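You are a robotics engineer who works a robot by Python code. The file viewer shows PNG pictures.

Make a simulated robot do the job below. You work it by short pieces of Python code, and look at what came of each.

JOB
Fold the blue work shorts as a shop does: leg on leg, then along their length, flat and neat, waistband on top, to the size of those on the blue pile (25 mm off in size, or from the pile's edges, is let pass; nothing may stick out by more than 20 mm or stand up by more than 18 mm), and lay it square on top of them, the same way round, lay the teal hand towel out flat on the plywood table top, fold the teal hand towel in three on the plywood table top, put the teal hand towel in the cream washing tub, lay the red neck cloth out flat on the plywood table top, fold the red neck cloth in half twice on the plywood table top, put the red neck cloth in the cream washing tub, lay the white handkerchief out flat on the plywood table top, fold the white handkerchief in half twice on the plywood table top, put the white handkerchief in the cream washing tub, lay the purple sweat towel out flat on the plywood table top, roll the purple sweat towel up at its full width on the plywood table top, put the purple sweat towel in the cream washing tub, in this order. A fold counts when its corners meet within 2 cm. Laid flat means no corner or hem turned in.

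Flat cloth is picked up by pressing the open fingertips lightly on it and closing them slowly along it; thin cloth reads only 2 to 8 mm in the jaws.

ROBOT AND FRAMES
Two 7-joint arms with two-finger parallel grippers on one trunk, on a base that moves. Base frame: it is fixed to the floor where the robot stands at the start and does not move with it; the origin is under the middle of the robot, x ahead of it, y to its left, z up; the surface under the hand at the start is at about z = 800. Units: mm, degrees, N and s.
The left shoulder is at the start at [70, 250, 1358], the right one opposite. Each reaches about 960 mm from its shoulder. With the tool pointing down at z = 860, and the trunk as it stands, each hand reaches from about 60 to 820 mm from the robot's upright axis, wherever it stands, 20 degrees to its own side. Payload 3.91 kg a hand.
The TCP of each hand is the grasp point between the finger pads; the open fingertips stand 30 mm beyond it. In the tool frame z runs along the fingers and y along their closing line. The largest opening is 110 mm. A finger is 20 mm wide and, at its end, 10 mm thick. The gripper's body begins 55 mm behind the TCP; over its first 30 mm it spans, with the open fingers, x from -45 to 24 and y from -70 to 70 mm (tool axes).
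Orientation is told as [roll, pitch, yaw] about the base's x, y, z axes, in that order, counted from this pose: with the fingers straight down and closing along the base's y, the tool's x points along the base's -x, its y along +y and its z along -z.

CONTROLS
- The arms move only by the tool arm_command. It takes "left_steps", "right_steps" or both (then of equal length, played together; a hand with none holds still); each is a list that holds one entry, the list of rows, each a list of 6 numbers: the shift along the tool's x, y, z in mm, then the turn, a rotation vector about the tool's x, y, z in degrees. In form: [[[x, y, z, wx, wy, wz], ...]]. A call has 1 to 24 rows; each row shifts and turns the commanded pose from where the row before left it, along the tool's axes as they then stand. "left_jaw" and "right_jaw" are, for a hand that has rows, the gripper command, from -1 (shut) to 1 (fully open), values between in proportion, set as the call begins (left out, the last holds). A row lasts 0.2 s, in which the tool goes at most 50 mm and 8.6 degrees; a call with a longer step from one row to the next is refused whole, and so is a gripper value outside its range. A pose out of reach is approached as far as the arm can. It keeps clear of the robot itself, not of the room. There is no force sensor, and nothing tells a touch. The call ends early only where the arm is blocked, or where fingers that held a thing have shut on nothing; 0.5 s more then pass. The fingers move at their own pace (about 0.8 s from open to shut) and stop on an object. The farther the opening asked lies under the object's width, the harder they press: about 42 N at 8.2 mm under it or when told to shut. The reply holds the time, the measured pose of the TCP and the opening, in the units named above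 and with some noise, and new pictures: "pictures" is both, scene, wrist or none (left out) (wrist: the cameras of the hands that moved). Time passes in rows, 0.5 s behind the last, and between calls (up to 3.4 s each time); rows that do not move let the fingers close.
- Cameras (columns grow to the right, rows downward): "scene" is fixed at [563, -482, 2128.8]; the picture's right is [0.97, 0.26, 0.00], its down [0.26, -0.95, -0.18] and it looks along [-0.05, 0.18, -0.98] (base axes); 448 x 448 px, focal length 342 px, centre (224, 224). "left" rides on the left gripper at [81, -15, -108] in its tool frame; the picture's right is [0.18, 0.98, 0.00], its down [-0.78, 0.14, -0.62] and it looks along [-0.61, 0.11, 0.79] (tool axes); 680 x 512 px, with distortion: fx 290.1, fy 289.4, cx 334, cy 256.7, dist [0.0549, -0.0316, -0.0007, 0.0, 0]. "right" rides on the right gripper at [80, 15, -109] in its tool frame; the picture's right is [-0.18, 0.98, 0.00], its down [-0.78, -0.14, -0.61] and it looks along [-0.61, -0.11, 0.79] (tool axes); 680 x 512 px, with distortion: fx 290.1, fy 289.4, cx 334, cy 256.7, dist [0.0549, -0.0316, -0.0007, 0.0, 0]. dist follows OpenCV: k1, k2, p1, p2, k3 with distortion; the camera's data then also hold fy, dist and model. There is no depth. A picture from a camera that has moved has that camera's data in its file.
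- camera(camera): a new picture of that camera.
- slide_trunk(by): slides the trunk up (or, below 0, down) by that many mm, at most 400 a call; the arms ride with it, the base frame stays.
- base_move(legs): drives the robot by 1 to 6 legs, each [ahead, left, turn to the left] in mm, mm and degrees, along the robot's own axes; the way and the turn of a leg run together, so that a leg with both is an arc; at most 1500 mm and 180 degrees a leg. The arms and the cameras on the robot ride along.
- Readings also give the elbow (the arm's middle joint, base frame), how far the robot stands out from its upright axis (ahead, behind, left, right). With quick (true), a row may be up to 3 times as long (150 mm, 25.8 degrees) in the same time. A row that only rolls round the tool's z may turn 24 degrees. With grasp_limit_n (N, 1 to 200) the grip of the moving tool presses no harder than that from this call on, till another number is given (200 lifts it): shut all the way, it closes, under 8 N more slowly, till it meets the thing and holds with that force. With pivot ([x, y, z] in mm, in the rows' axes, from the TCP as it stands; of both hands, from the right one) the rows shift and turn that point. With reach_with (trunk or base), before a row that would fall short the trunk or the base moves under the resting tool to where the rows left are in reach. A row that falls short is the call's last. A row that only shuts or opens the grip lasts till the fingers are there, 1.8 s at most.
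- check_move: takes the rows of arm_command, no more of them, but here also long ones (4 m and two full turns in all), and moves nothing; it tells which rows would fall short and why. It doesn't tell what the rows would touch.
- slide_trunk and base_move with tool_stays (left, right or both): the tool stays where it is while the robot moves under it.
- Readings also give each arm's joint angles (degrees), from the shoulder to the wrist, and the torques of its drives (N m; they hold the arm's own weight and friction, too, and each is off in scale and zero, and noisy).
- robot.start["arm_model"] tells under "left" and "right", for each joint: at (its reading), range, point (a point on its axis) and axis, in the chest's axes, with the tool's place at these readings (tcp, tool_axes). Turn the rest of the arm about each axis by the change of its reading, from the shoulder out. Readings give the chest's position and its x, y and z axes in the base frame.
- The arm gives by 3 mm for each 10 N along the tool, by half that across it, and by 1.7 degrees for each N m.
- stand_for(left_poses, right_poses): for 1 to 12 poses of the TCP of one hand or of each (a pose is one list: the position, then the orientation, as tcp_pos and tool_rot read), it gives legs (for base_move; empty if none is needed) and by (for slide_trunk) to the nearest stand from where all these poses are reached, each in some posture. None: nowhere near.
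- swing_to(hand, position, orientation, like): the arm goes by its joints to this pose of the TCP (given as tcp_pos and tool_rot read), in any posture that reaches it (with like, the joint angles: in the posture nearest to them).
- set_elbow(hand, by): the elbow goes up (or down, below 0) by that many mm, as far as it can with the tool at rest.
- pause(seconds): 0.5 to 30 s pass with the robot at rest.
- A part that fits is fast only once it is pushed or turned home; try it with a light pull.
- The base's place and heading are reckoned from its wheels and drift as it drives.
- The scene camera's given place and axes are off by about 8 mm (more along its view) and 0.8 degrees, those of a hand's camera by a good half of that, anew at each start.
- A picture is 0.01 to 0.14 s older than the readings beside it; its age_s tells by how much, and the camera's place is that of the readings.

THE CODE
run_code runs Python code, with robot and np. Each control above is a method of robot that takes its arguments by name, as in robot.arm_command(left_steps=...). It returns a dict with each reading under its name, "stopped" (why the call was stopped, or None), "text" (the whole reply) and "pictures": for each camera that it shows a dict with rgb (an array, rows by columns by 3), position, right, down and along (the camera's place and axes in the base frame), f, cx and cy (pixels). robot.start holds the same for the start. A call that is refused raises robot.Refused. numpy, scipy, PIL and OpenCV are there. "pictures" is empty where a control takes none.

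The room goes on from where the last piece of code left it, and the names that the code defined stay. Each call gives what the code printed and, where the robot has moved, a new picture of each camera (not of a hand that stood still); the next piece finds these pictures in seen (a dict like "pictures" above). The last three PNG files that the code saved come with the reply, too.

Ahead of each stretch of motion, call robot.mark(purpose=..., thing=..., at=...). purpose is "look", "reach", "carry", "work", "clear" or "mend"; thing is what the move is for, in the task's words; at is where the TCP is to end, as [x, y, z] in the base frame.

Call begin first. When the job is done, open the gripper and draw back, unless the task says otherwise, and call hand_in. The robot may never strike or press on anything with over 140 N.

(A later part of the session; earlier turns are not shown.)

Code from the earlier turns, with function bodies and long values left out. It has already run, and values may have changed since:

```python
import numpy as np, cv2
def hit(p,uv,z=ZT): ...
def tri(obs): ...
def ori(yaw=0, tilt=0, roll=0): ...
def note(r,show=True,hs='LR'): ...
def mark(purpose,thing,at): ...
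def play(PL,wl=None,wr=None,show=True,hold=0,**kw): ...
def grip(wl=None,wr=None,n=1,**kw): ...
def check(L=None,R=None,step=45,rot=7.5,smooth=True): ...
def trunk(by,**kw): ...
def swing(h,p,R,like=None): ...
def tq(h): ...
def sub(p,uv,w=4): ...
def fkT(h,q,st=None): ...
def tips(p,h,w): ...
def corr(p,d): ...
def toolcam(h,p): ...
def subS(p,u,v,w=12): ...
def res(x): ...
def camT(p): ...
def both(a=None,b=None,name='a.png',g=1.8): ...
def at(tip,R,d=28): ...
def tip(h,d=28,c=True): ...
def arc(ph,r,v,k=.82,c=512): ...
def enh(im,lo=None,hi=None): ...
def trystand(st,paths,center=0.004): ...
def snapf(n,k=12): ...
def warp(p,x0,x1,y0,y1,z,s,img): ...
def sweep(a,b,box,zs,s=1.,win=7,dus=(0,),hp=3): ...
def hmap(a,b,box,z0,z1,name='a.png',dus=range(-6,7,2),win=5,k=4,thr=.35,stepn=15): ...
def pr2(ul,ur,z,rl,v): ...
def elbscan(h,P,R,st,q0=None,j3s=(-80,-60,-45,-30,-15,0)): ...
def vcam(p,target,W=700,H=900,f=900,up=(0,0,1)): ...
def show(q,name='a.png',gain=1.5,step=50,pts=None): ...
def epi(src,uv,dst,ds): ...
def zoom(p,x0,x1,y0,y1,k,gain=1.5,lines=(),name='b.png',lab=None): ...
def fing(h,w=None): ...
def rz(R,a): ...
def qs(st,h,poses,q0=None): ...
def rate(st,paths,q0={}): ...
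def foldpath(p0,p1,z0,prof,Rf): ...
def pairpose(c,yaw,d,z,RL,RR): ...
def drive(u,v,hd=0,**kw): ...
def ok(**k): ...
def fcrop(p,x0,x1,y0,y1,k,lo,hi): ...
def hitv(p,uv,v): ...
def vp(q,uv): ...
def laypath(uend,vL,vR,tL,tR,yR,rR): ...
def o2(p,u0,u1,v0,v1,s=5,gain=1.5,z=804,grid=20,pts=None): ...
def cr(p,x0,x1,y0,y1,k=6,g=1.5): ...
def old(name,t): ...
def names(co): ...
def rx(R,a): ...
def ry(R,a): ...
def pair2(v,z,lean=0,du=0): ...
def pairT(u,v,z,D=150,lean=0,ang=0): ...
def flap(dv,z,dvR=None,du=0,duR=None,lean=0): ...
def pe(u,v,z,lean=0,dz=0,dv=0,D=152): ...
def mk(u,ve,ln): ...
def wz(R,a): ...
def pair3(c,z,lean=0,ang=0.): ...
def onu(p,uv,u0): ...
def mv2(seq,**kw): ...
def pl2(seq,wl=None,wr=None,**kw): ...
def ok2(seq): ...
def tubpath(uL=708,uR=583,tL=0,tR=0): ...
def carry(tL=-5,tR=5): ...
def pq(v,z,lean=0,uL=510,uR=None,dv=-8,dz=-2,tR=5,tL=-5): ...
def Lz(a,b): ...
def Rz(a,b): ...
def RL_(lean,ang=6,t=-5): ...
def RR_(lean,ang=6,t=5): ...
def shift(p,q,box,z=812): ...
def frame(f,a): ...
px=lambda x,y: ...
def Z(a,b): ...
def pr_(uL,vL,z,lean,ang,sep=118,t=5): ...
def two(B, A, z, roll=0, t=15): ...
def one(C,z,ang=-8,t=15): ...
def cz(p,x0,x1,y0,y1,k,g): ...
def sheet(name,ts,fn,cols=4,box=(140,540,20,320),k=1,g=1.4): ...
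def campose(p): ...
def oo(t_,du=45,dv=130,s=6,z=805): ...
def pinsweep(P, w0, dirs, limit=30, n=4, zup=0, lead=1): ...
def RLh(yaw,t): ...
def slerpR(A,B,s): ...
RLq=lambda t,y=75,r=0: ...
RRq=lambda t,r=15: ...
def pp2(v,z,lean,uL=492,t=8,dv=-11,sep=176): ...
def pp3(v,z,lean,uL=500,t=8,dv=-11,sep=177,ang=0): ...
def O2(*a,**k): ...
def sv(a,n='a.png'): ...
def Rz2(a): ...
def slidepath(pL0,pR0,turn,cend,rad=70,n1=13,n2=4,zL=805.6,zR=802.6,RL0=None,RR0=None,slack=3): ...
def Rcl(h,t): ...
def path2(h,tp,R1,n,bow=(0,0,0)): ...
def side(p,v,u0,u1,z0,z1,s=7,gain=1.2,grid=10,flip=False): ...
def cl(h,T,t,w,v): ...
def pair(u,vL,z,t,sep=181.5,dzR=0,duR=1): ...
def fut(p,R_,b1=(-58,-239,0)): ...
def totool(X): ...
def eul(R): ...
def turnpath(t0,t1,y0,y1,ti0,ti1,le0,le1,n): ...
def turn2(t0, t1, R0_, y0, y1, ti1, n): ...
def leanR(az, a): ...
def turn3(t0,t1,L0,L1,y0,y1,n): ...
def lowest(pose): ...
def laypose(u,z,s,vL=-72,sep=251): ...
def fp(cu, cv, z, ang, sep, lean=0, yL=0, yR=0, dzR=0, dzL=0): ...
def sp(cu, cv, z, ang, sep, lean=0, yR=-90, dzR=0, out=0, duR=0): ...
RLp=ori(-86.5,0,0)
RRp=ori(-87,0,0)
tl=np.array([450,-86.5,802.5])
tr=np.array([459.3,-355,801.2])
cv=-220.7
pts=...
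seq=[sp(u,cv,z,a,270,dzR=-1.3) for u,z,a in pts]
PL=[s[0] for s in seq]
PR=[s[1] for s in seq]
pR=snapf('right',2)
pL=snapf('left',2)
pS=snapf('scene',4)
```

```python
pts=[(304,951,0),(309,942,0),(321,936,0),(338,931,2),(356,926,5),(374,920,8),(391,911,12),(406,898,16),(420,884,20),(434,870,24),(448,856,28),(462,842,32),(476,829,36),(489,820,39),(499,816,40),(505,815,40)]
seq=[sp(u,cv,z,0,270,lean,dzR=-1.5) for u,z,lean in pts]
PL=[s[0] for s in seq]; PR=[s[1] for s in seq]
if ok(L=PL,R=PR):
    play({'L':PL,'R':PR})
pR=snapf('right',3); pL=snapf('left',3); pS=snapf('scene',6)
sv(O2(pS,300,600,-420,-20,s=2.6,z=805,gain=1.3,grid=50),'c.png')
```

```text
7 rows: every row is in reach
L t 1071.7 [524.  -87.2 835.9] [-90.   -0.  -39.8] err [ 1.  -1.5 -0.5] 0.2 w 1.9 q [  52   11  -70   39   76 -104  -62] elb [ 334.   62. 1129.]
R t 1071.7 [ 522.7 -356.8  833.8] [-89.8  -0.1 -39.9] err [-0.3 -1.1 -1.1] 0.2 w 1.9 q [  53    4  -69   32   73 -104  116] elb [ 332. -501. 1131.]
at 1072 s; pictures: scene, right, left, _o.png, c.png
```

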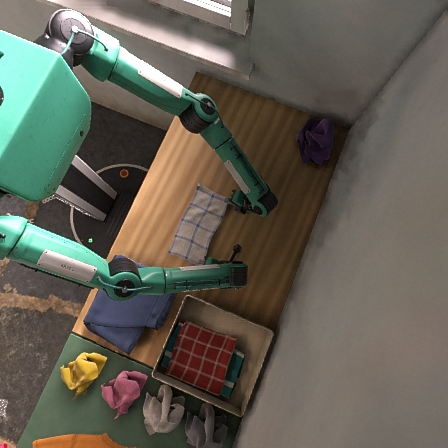

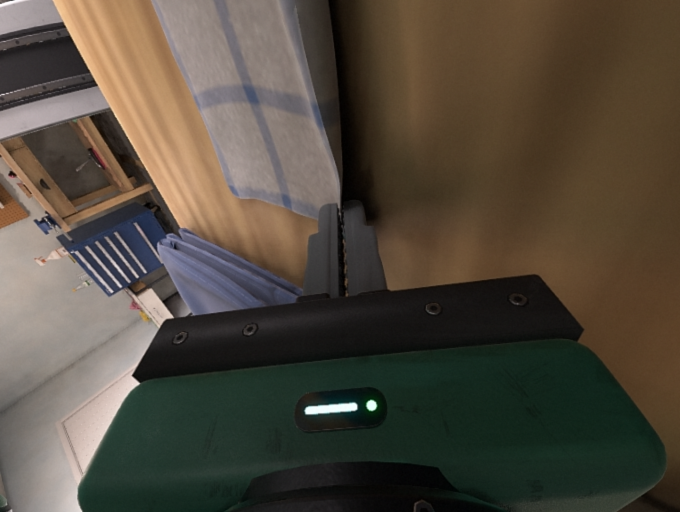

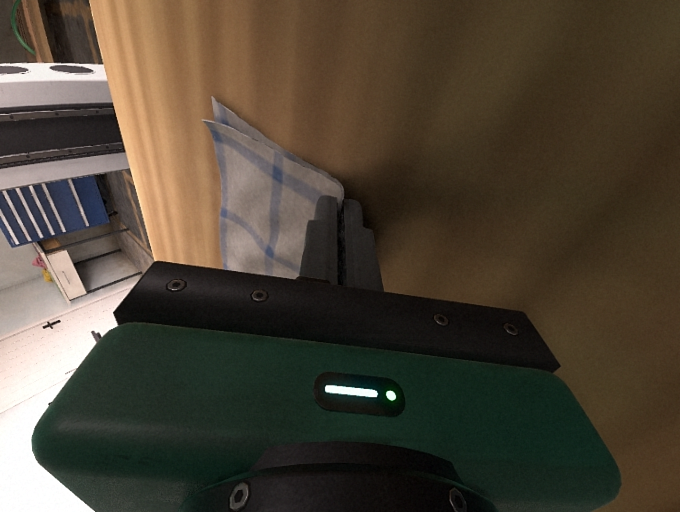

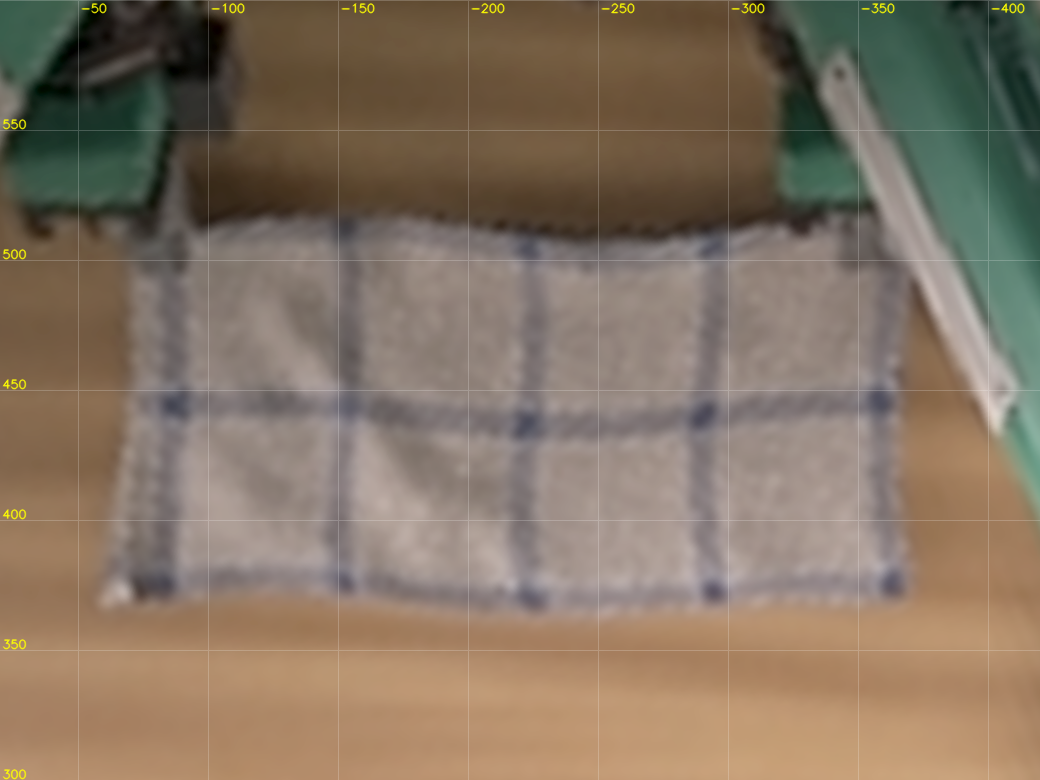

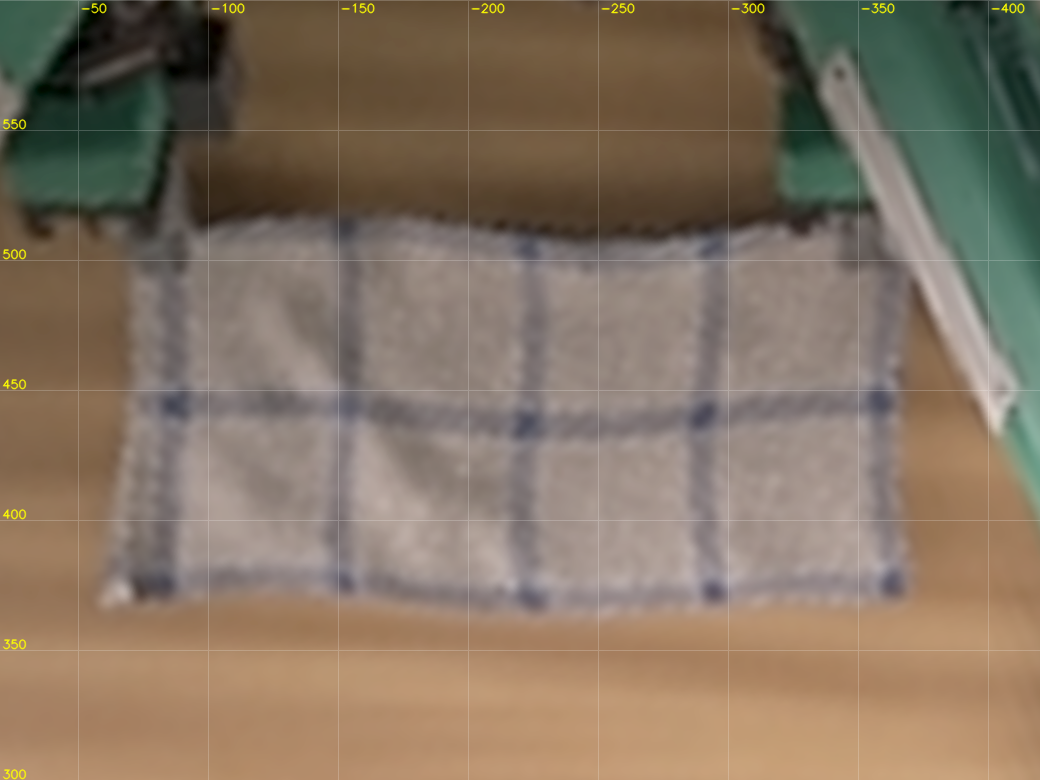

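```python
A=O2(pL,340,540,-200,-30,s=5,z=806,gain=1.4,grid=10); sv(A,'a.png')
mark('clear','white handkerchief',[530,-86,880])
pts=[(505,817,40),(505,819,40),(506,820,40),(512,825,38),(520,833,35),(528,845,31),(532,862,25),(532,880,18)]
seq=[sp(u,cv,z,0,270,lean,dzR=-1.5) for u,z,lean in pts]
PL=[s[0] for s in seq]; PR=[s[1] for s in seq]
if ok(L=PL,R=PR):
    play({'L':PL,'R':PR},20,20)
pR=snapf('right',5); pL=snapf('left',5); pS=snapf('scene',6)
A=O2(pL,340,560,-200,-30,s=4.5,z=806,gain=1.4,grid=10); B=O2(pR,340,560,-400,-250,s=4.5,z=806,gain=1.3,grid=10)
sv(np.hstack([A,B]),'b.png')
sv(O2(pS,300,600,-420,-20,s=2.6,z=805,gain=1.3,grid=50),'_o.png')
```

```text
4 rows: every row is in reach
L t 1074.3 [540.5 -87.6 907. ] [-90.2  -0.1 -17.9] err [-0.2 -1.9  0.4] 0.2 w 19.8 q [ 53  24 -70  72  70 -96 -46] elb [ 319.  153. 1148.]
R t 1074.3 [ 540.  -357.5  904.6] [-89.6  -0.1 -18.2] err [-0.7 -1.8 -0.5] 0.5 w 19.8 q [ 53  18 -69  68  68 -97 134] elb [ 320. -600. 1141.]
at 1074 s; pictures: scene, right, left, b.png, _o.png, _o.png
```

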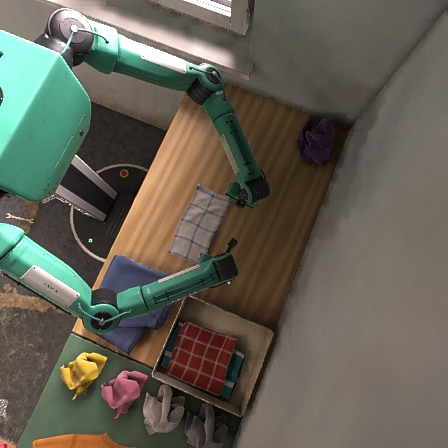

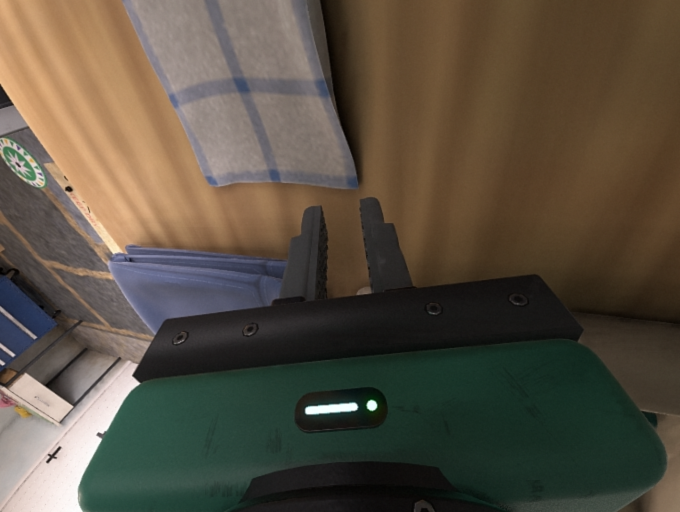

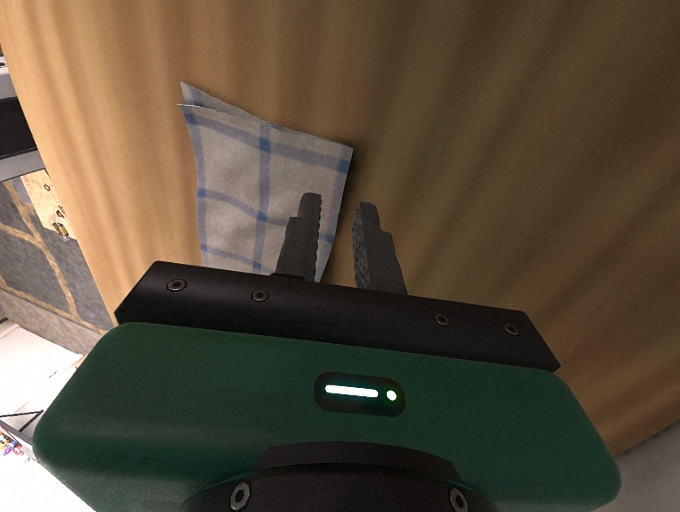

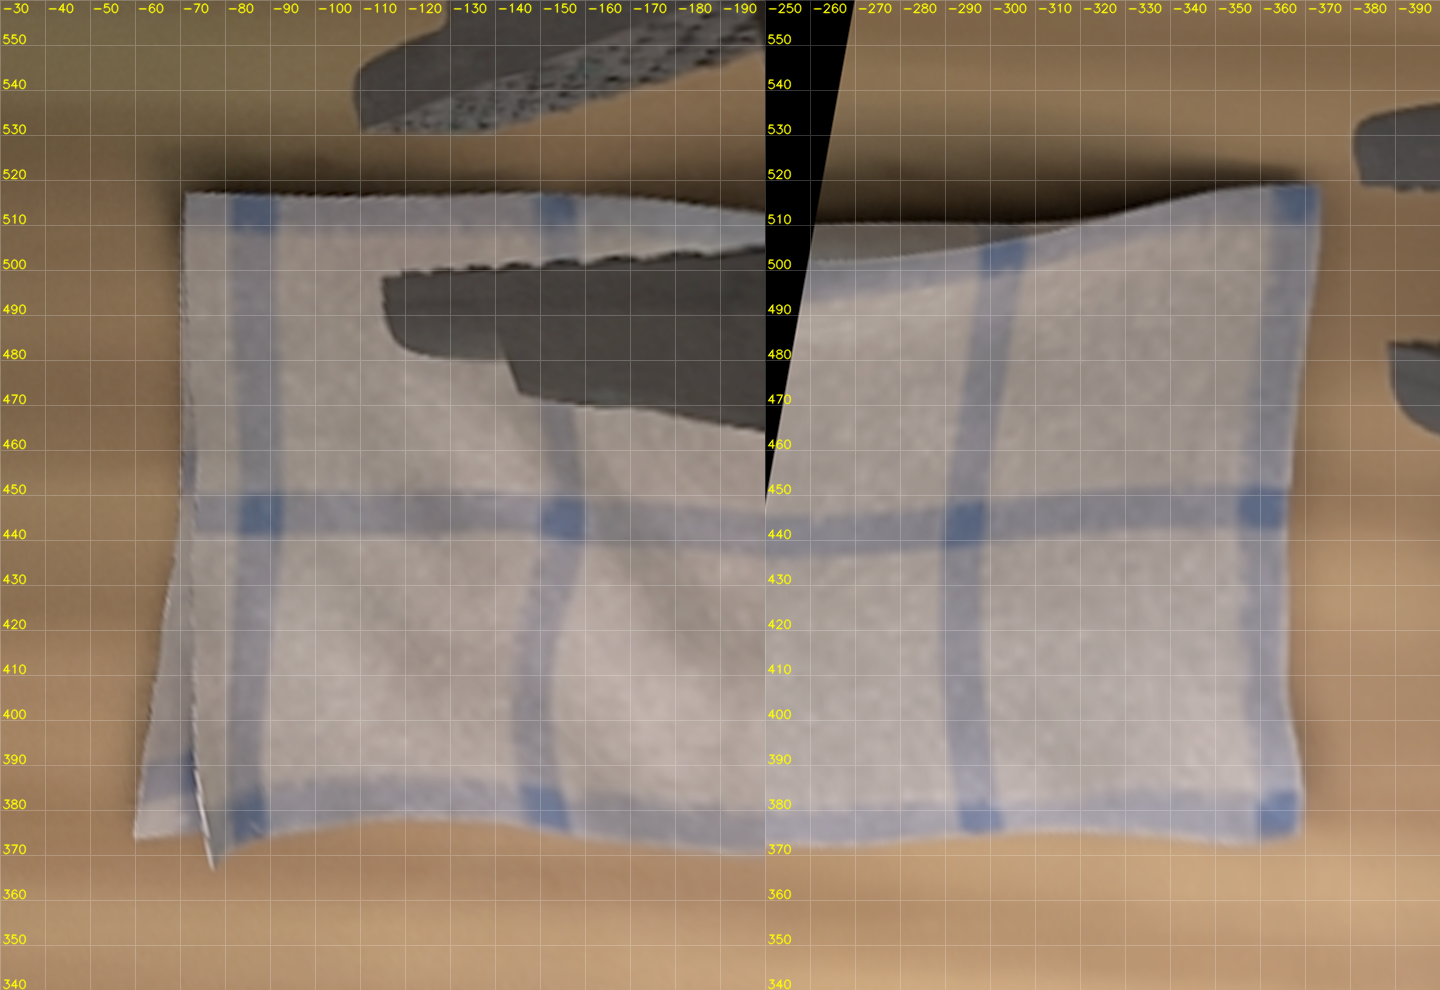

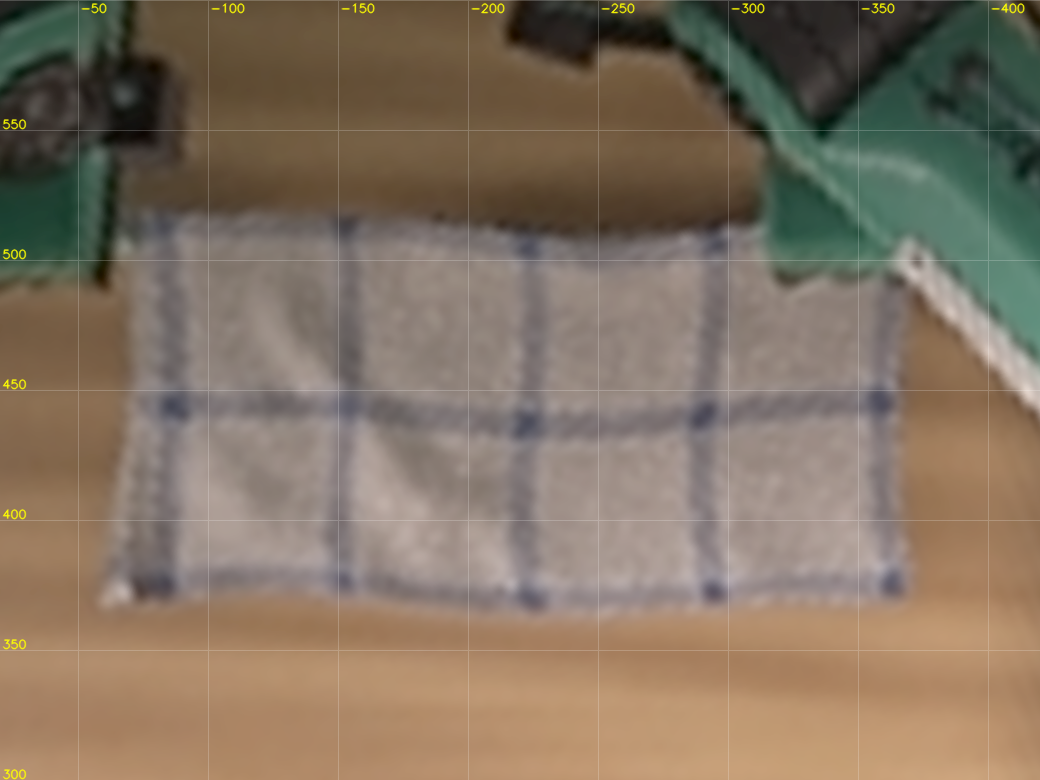

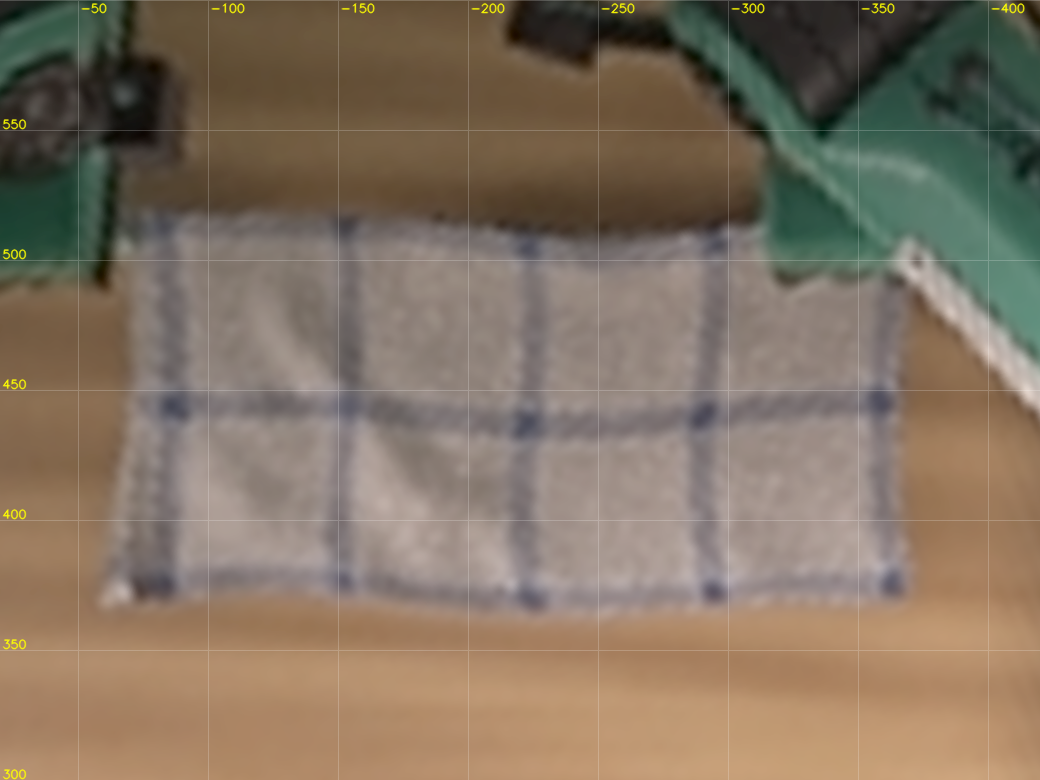

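```python
pL0=old('left',1072)
sv(np.hstack([cr(pL0,190,250,85,145,10,1.4),cr(pL,165,225,70,130,10,1.4)]),'a.png')
sv(cr(pR,180,380,130,210,6,1.4),'b.png')
print(pL0['position'],pL['position'],pR['position'])
```

```text
[585.1  -5.6 934.2] [ 560.8   -6.4 1021.1] [ 583.7 -274.1 1009.6]
at 1074 s; pictures: a.png, b.png
```

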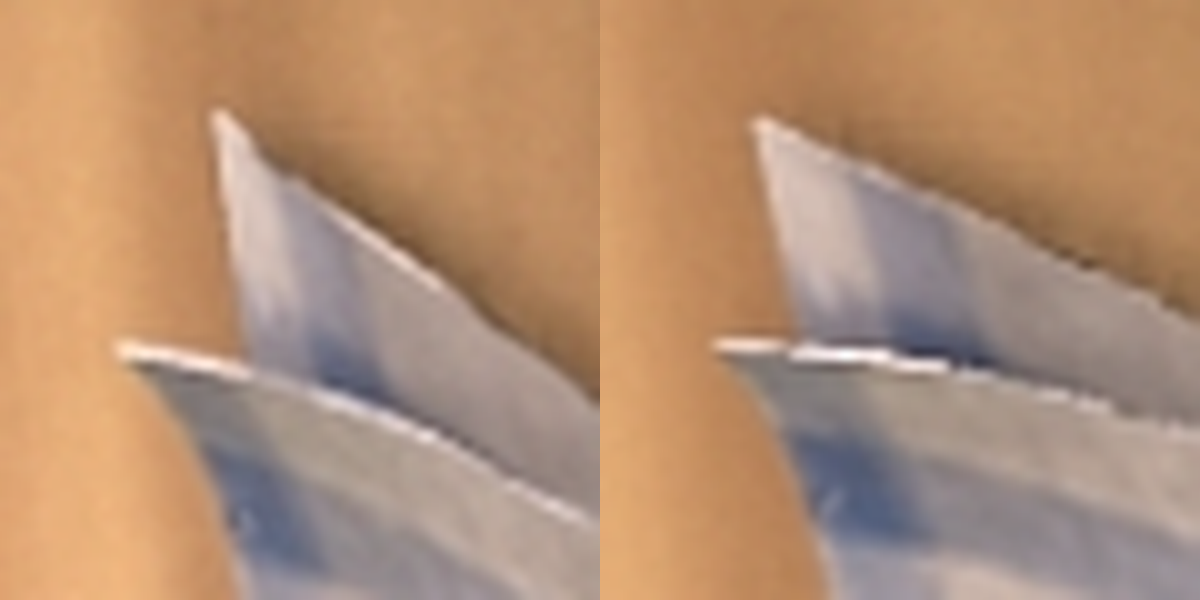

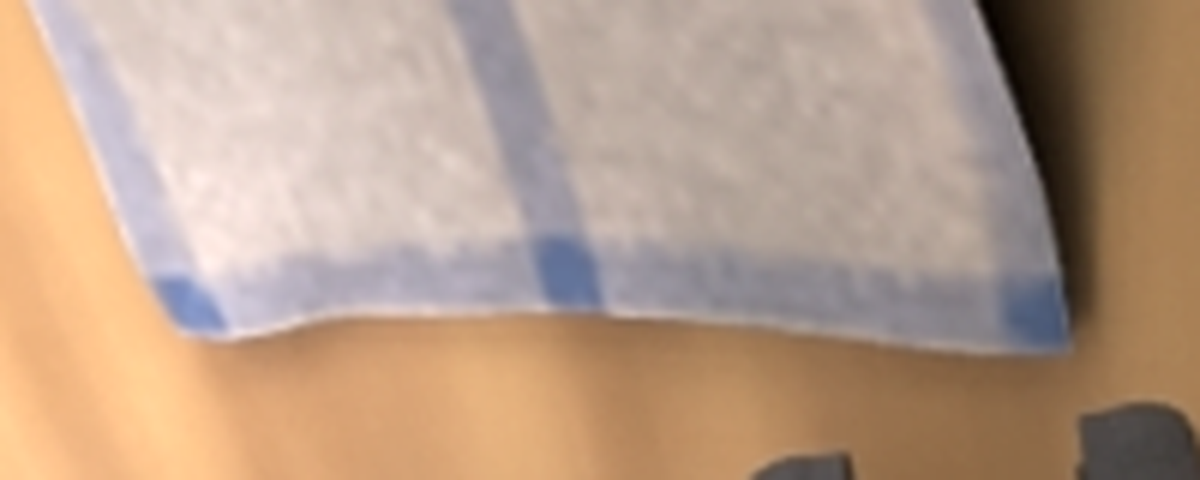

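```python
a=tri([(pL0,(211.5,95.8)),(pL,(180.4,81.8))]); b=tri([(pL0,(201.6,119.8)),(pL,(176.4,104.5))]); print(a,b,np.linalg.norm(a[0]-b[0]))
for z in (805,808,812,816,820): print(z,hit(pL,(180.4,81.8),z),hit(pL,(176.4,104.5),z))
```

```text
(array([371.8, -60.3, 803.6]), [0.4, 0.4]) (array([375. , -74.5, 814.7]), [0.1, 0.1]) 18.330182329511803
805 [373.1 -60.3 805. ] [366.3 -77.8 805. ]
808 [375.7 -59.6 808. ] [369.  -76.9 808. ]
812 [379.2 -58.6 812. ] [372.6 -75.5 812. ]
816 [382.6 -57.6 816. ] [376.2 -74.2 816. ]
820 [386.1 -56.6 820. ] [379.8 -72.9 820. ]
at 1074 s; pictures: none, as the robot has not moved
```

```python
mark('work','white handkerchief',[388,-62,808])
RLs=ori(-90,0,0)
PL=path2('L',[388,-215,822],RLs,12,bow=(0,0,10))+[at([388,-213,813],RLs),at([388,-208,809],RLs),at([388,-203,808.5],RLs)]
PR=path2('R',[410,-430,900],ori(0,0,0),15,bow=(0,-20,20))
if ok(L=PL,R=PR):
    play({'L':PL,'R':PR},0,54)
pR=snapf('right',5); pL=snapf('left',5)
A=O2(pL,340,560,-230,-30,s=4,z=806,gain=1.3,grid=10); B=O2(pR,340,560,-400,-250,s=4,z=806,gain=1.3,grid=10)
sv(np.hstack([A,B]),'_o.png'); print(tip('L',c=False))
```

```text
13 rows: every row is in reach
L t 1078.4 [ 387.9 -204.3  836.5] [-90.2   0.1  -0.1] err [-0.1 -1.3 -0. ] 0.2 w 0.0 q [ 40  23 -79  96  43 -85 -18] elb [ 259.  142. 1077.]
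R t 1078.4 [ 409.8 -431.   927.6] [ 0.2 -0.2  0. ] err [-0.2 -1.  -0.4] 0.3 w 53.8 q [ 52  44 -82 110  58 -82  66] elb [ 242. -757. 1180.]
[ 387.8 -204.4  808.5]
at 1078 s; pictures: scene, right, left, _o.png, _o.png
```

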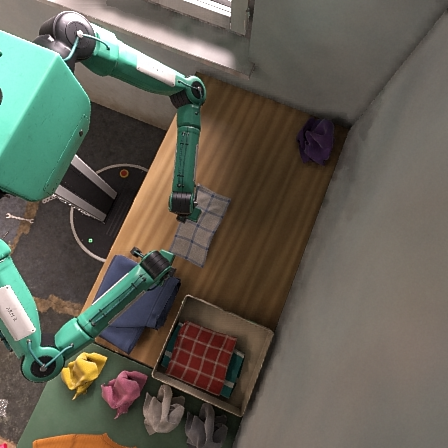

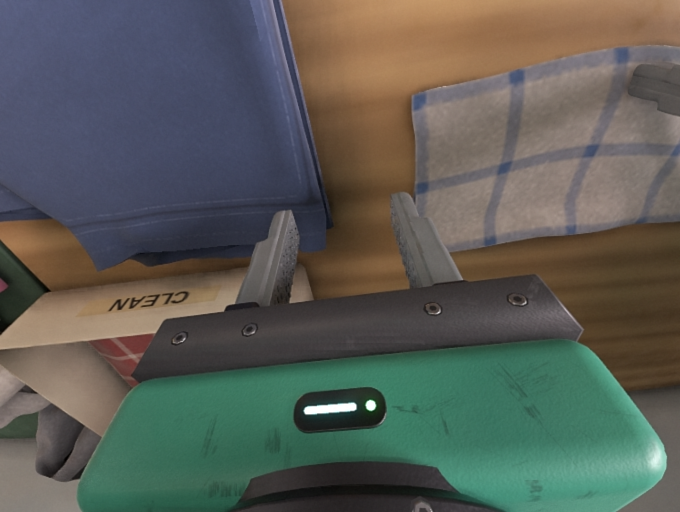

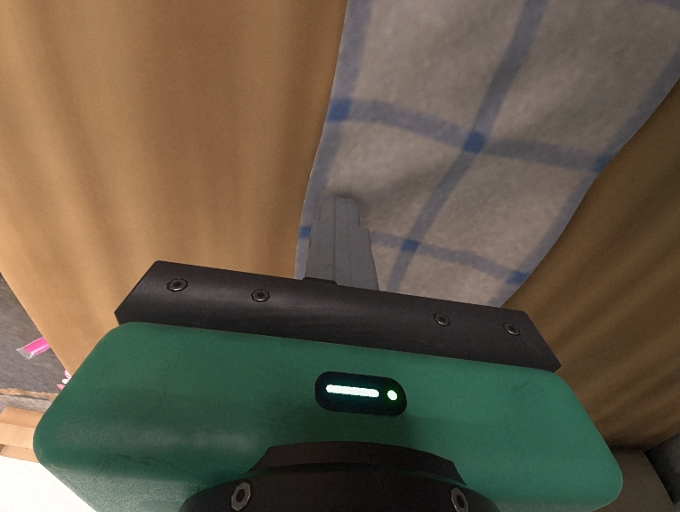

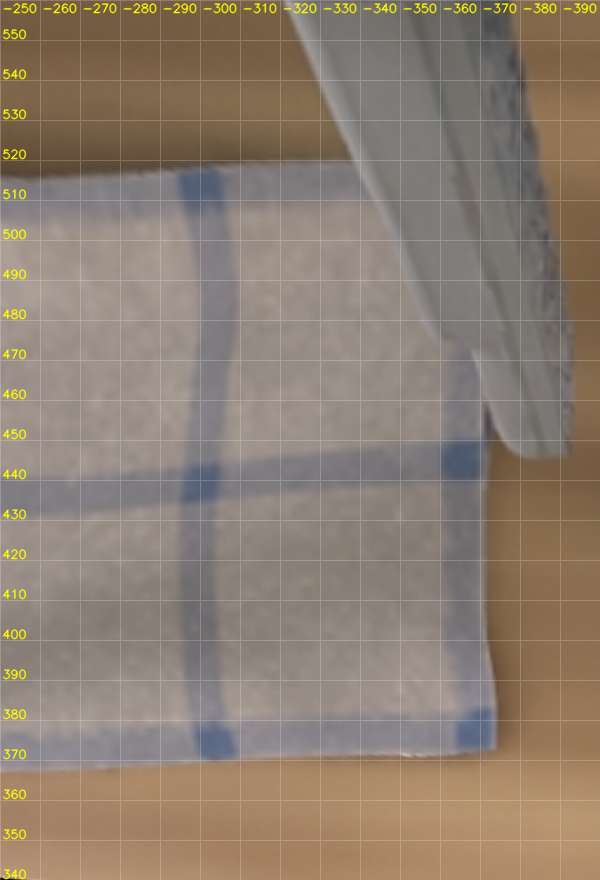

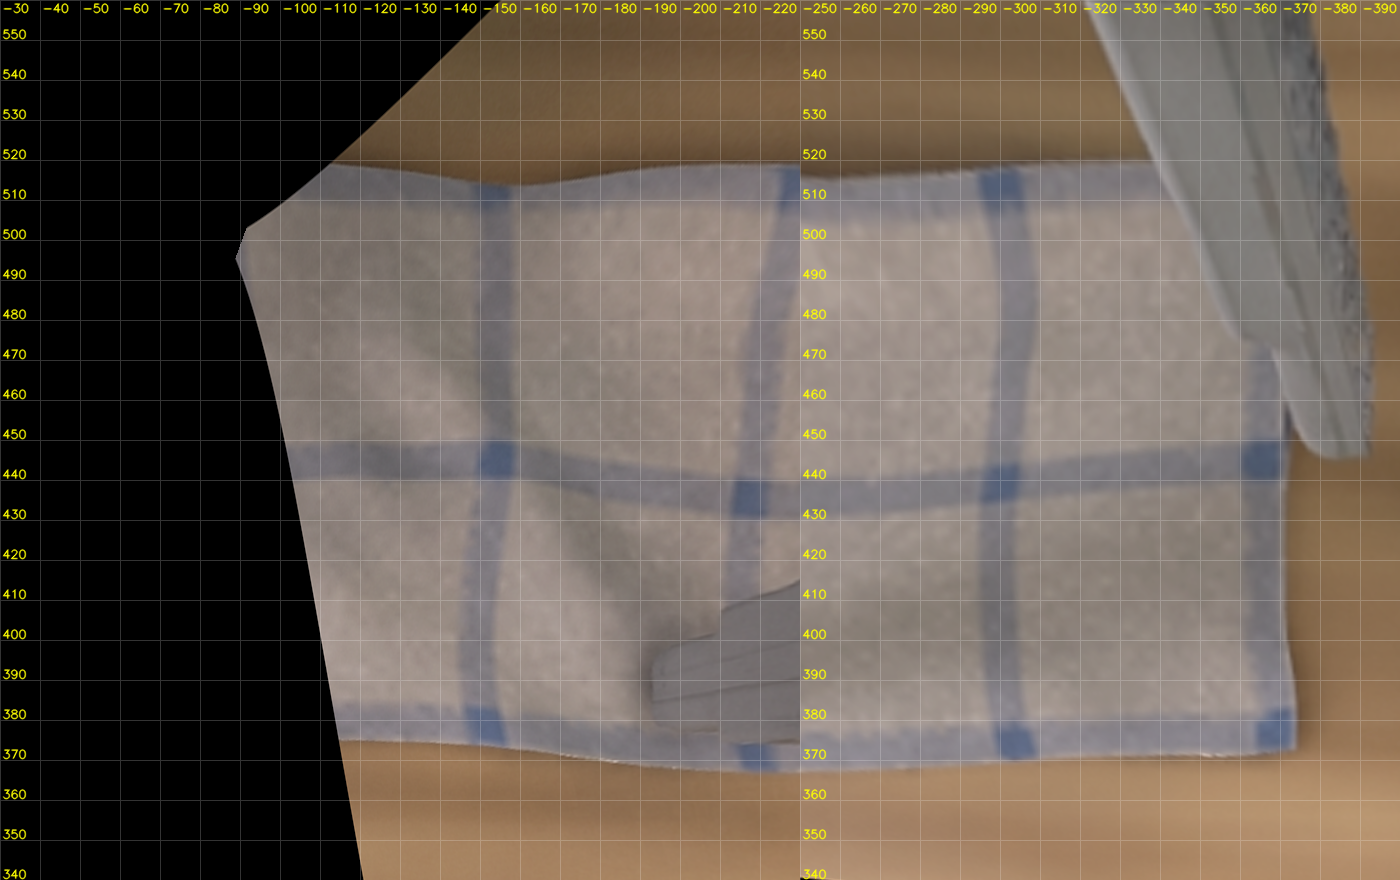

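```python
PL=[at([388,v,808.3],RLs) for v in (-196,-186,-174,-162,-150,-140,-134)]
play({'L':PL})
pR=snapf('right',5); pL=snapf('left',5); pS=snapf('scene',5)
A=O2(pL,340,560,-230,-30,s=4,z=806,gain=1.3,grid=10); B=O2(pR,340,560,-400,-250,s=4,z=806,gain=1.3,grid=10)
sv(np.hstack([A,B]),'_o.png'); print(tip('L',c=False))
```

```text
L t 1080.2 [ 388.1 -135.1  836. ] [-90.2   0.1  -0.1] err [ 0.1 -1.1 -0.3] 0.2 w 0.0 q [ 39  32 -79 101  45 -81 -21] elb [ 241.  200. 1096.]
[ 388.  -135.2  808. ]
at 1080 s; pictures: scene, left, _o.png, _o.png
```

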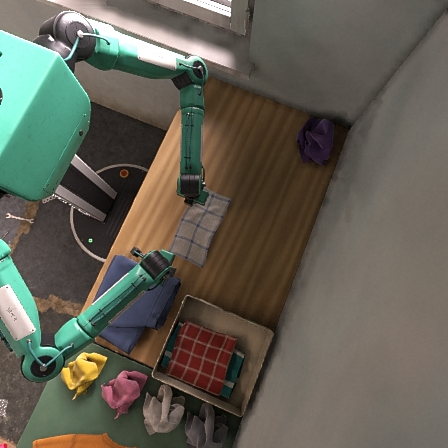

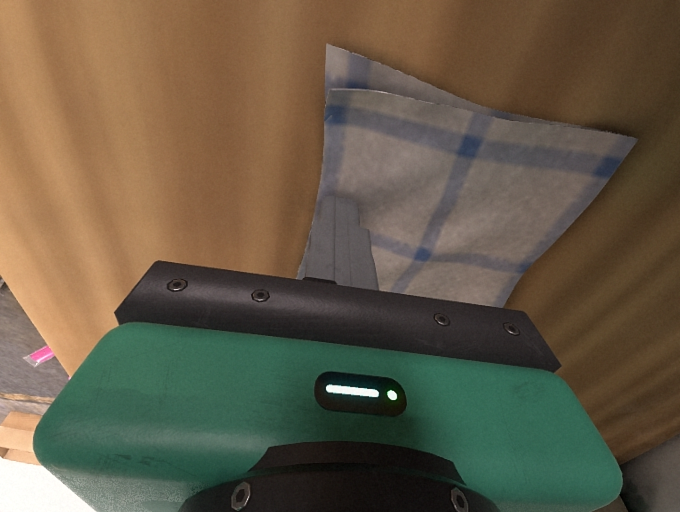

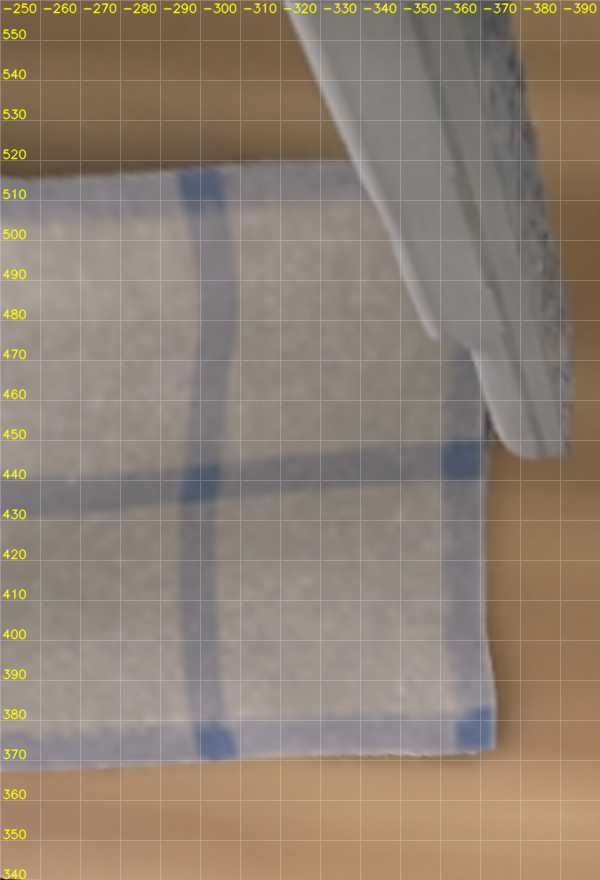

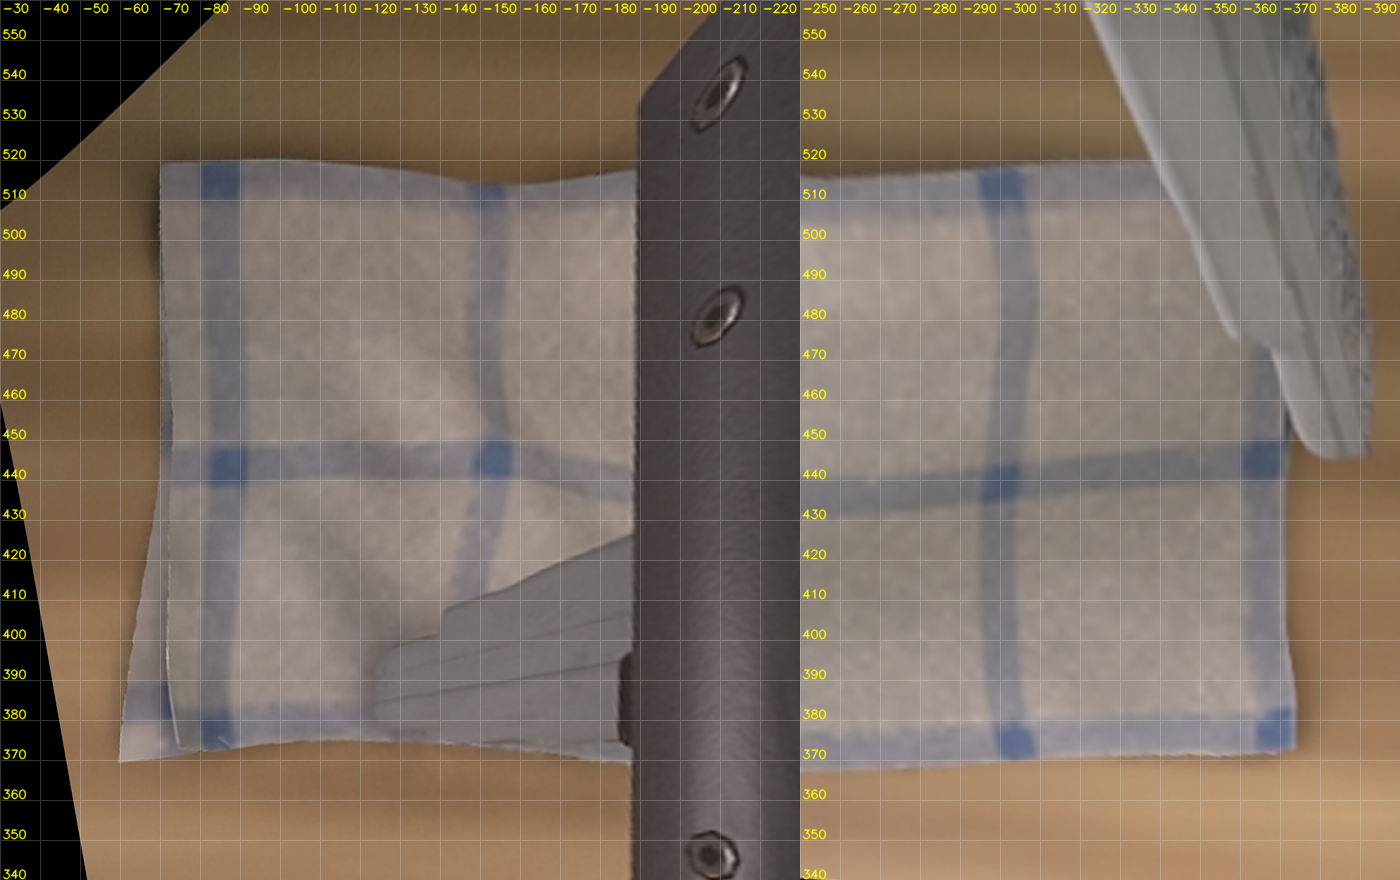

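```python
PL=[at([388,v,807.2],RLs) for v in (-133,-129,-125,-121)]
play({'L':PL})
pR=snapf('right',4); pL=snapf('left',4)
A=O2(pL,340,560,-230,-30,s=4,z=806,gain=1.3,grid=10); B=O2(pR,340,560,-400,-250,s=4,z=806,gain=1.3,grid=10)
sv(np.hstack([A,B]),'_o.png'); print(tip('L',c=False))
```

```text
L t 1081.4 [ 388.4 -121.9  835.3] [-90.2   0.1   0. ] err [ 0.4 -0.9  0.1] 0.2 w 0.0 q [ 39  33 -78 102  45 -81 -22] elb [ 236.  211. 1100.]
[ 388.4 -122.   807.3]
at 1081 s; pictures: scene, left, _o.png, _o.png
```

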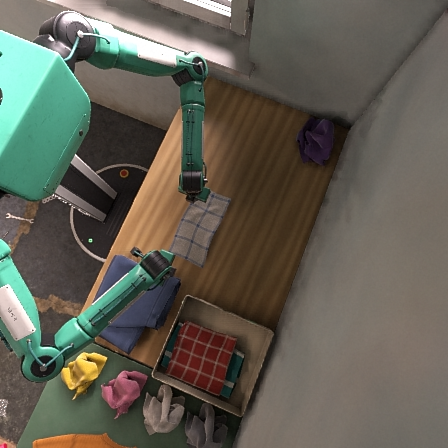

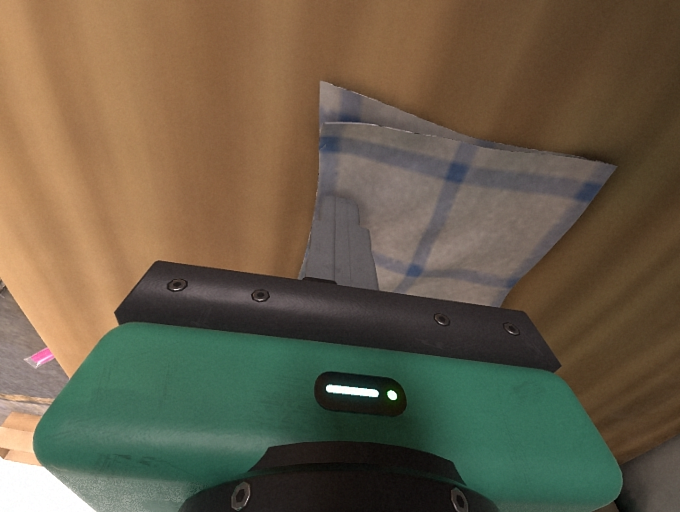

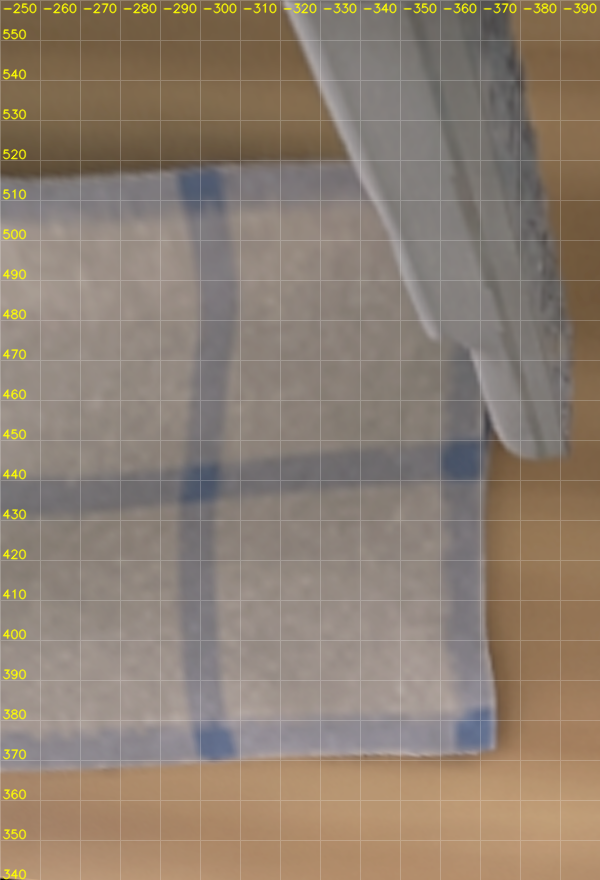

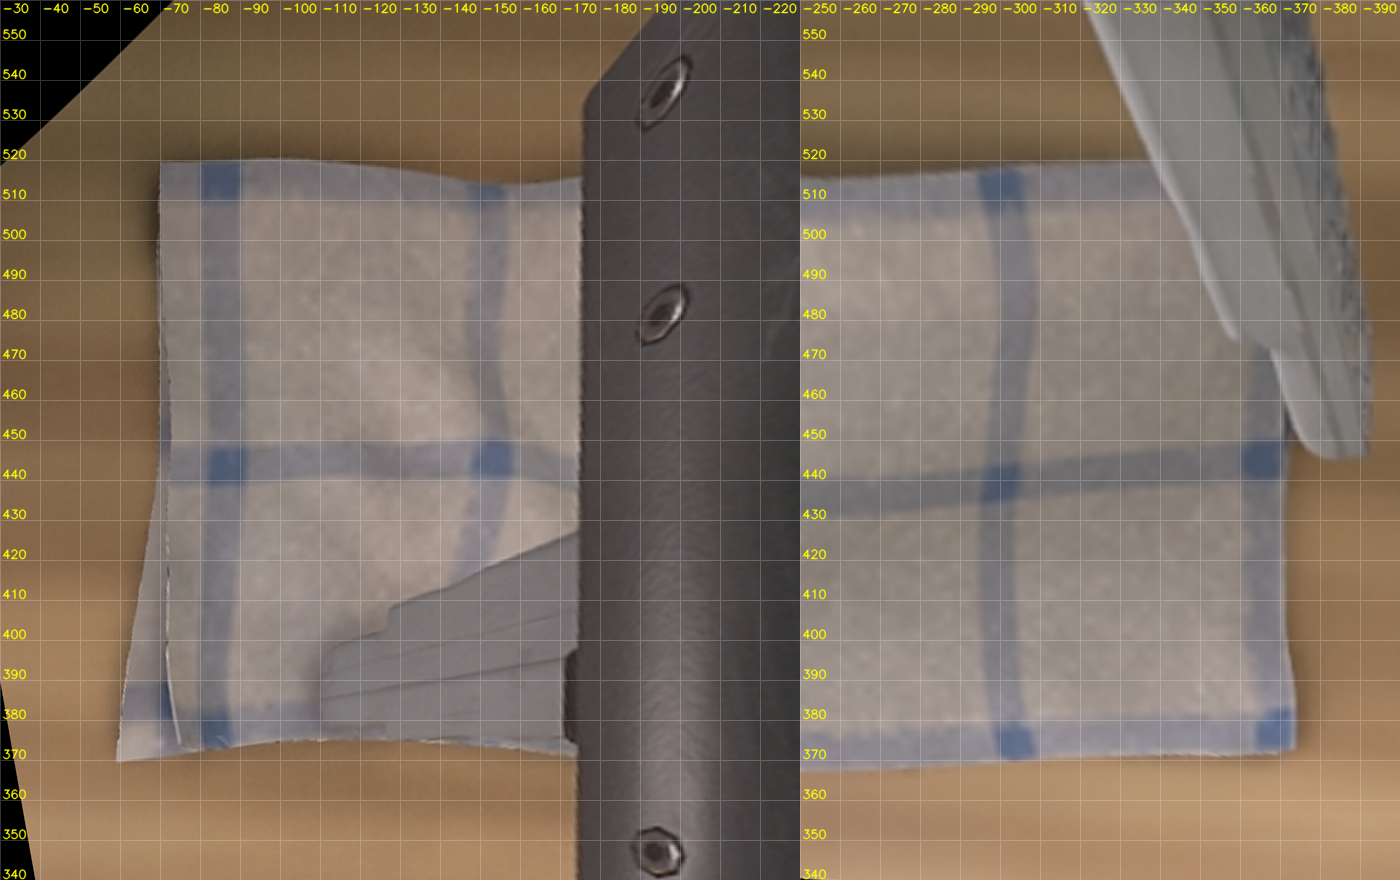

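```python
PL=[at([388,v,806.4],RLs) for v in (-120,-116,-111,-106)]
play({'L':PL})
pR=snapf('right',4); pL=snapf('left',4)
A=O2(pL,340,560,-230,-30,s=4,z=806,gain=1.3,grid=10); B=O2(pR,340,560,-400,-250,s=4,z=806,gain=1.3,grid=10)
sv(np.hstack([A,B]),'_o.png'); print(tip('L',c=False))
```

```text
L t 1082.7 [ 388.6 -107.   834.1] [-90.2   0.1  -0.1] err [ 0.6 -1.  -0.3] 0.2 w 0.0 q [ 39  35 -78 102  46 -80 -23] elb [ 231.  221. 1104.]
[ 388.5 -107.   806.1]
at 1083 s; pictures: scene, left, _o.png, _o.png
```

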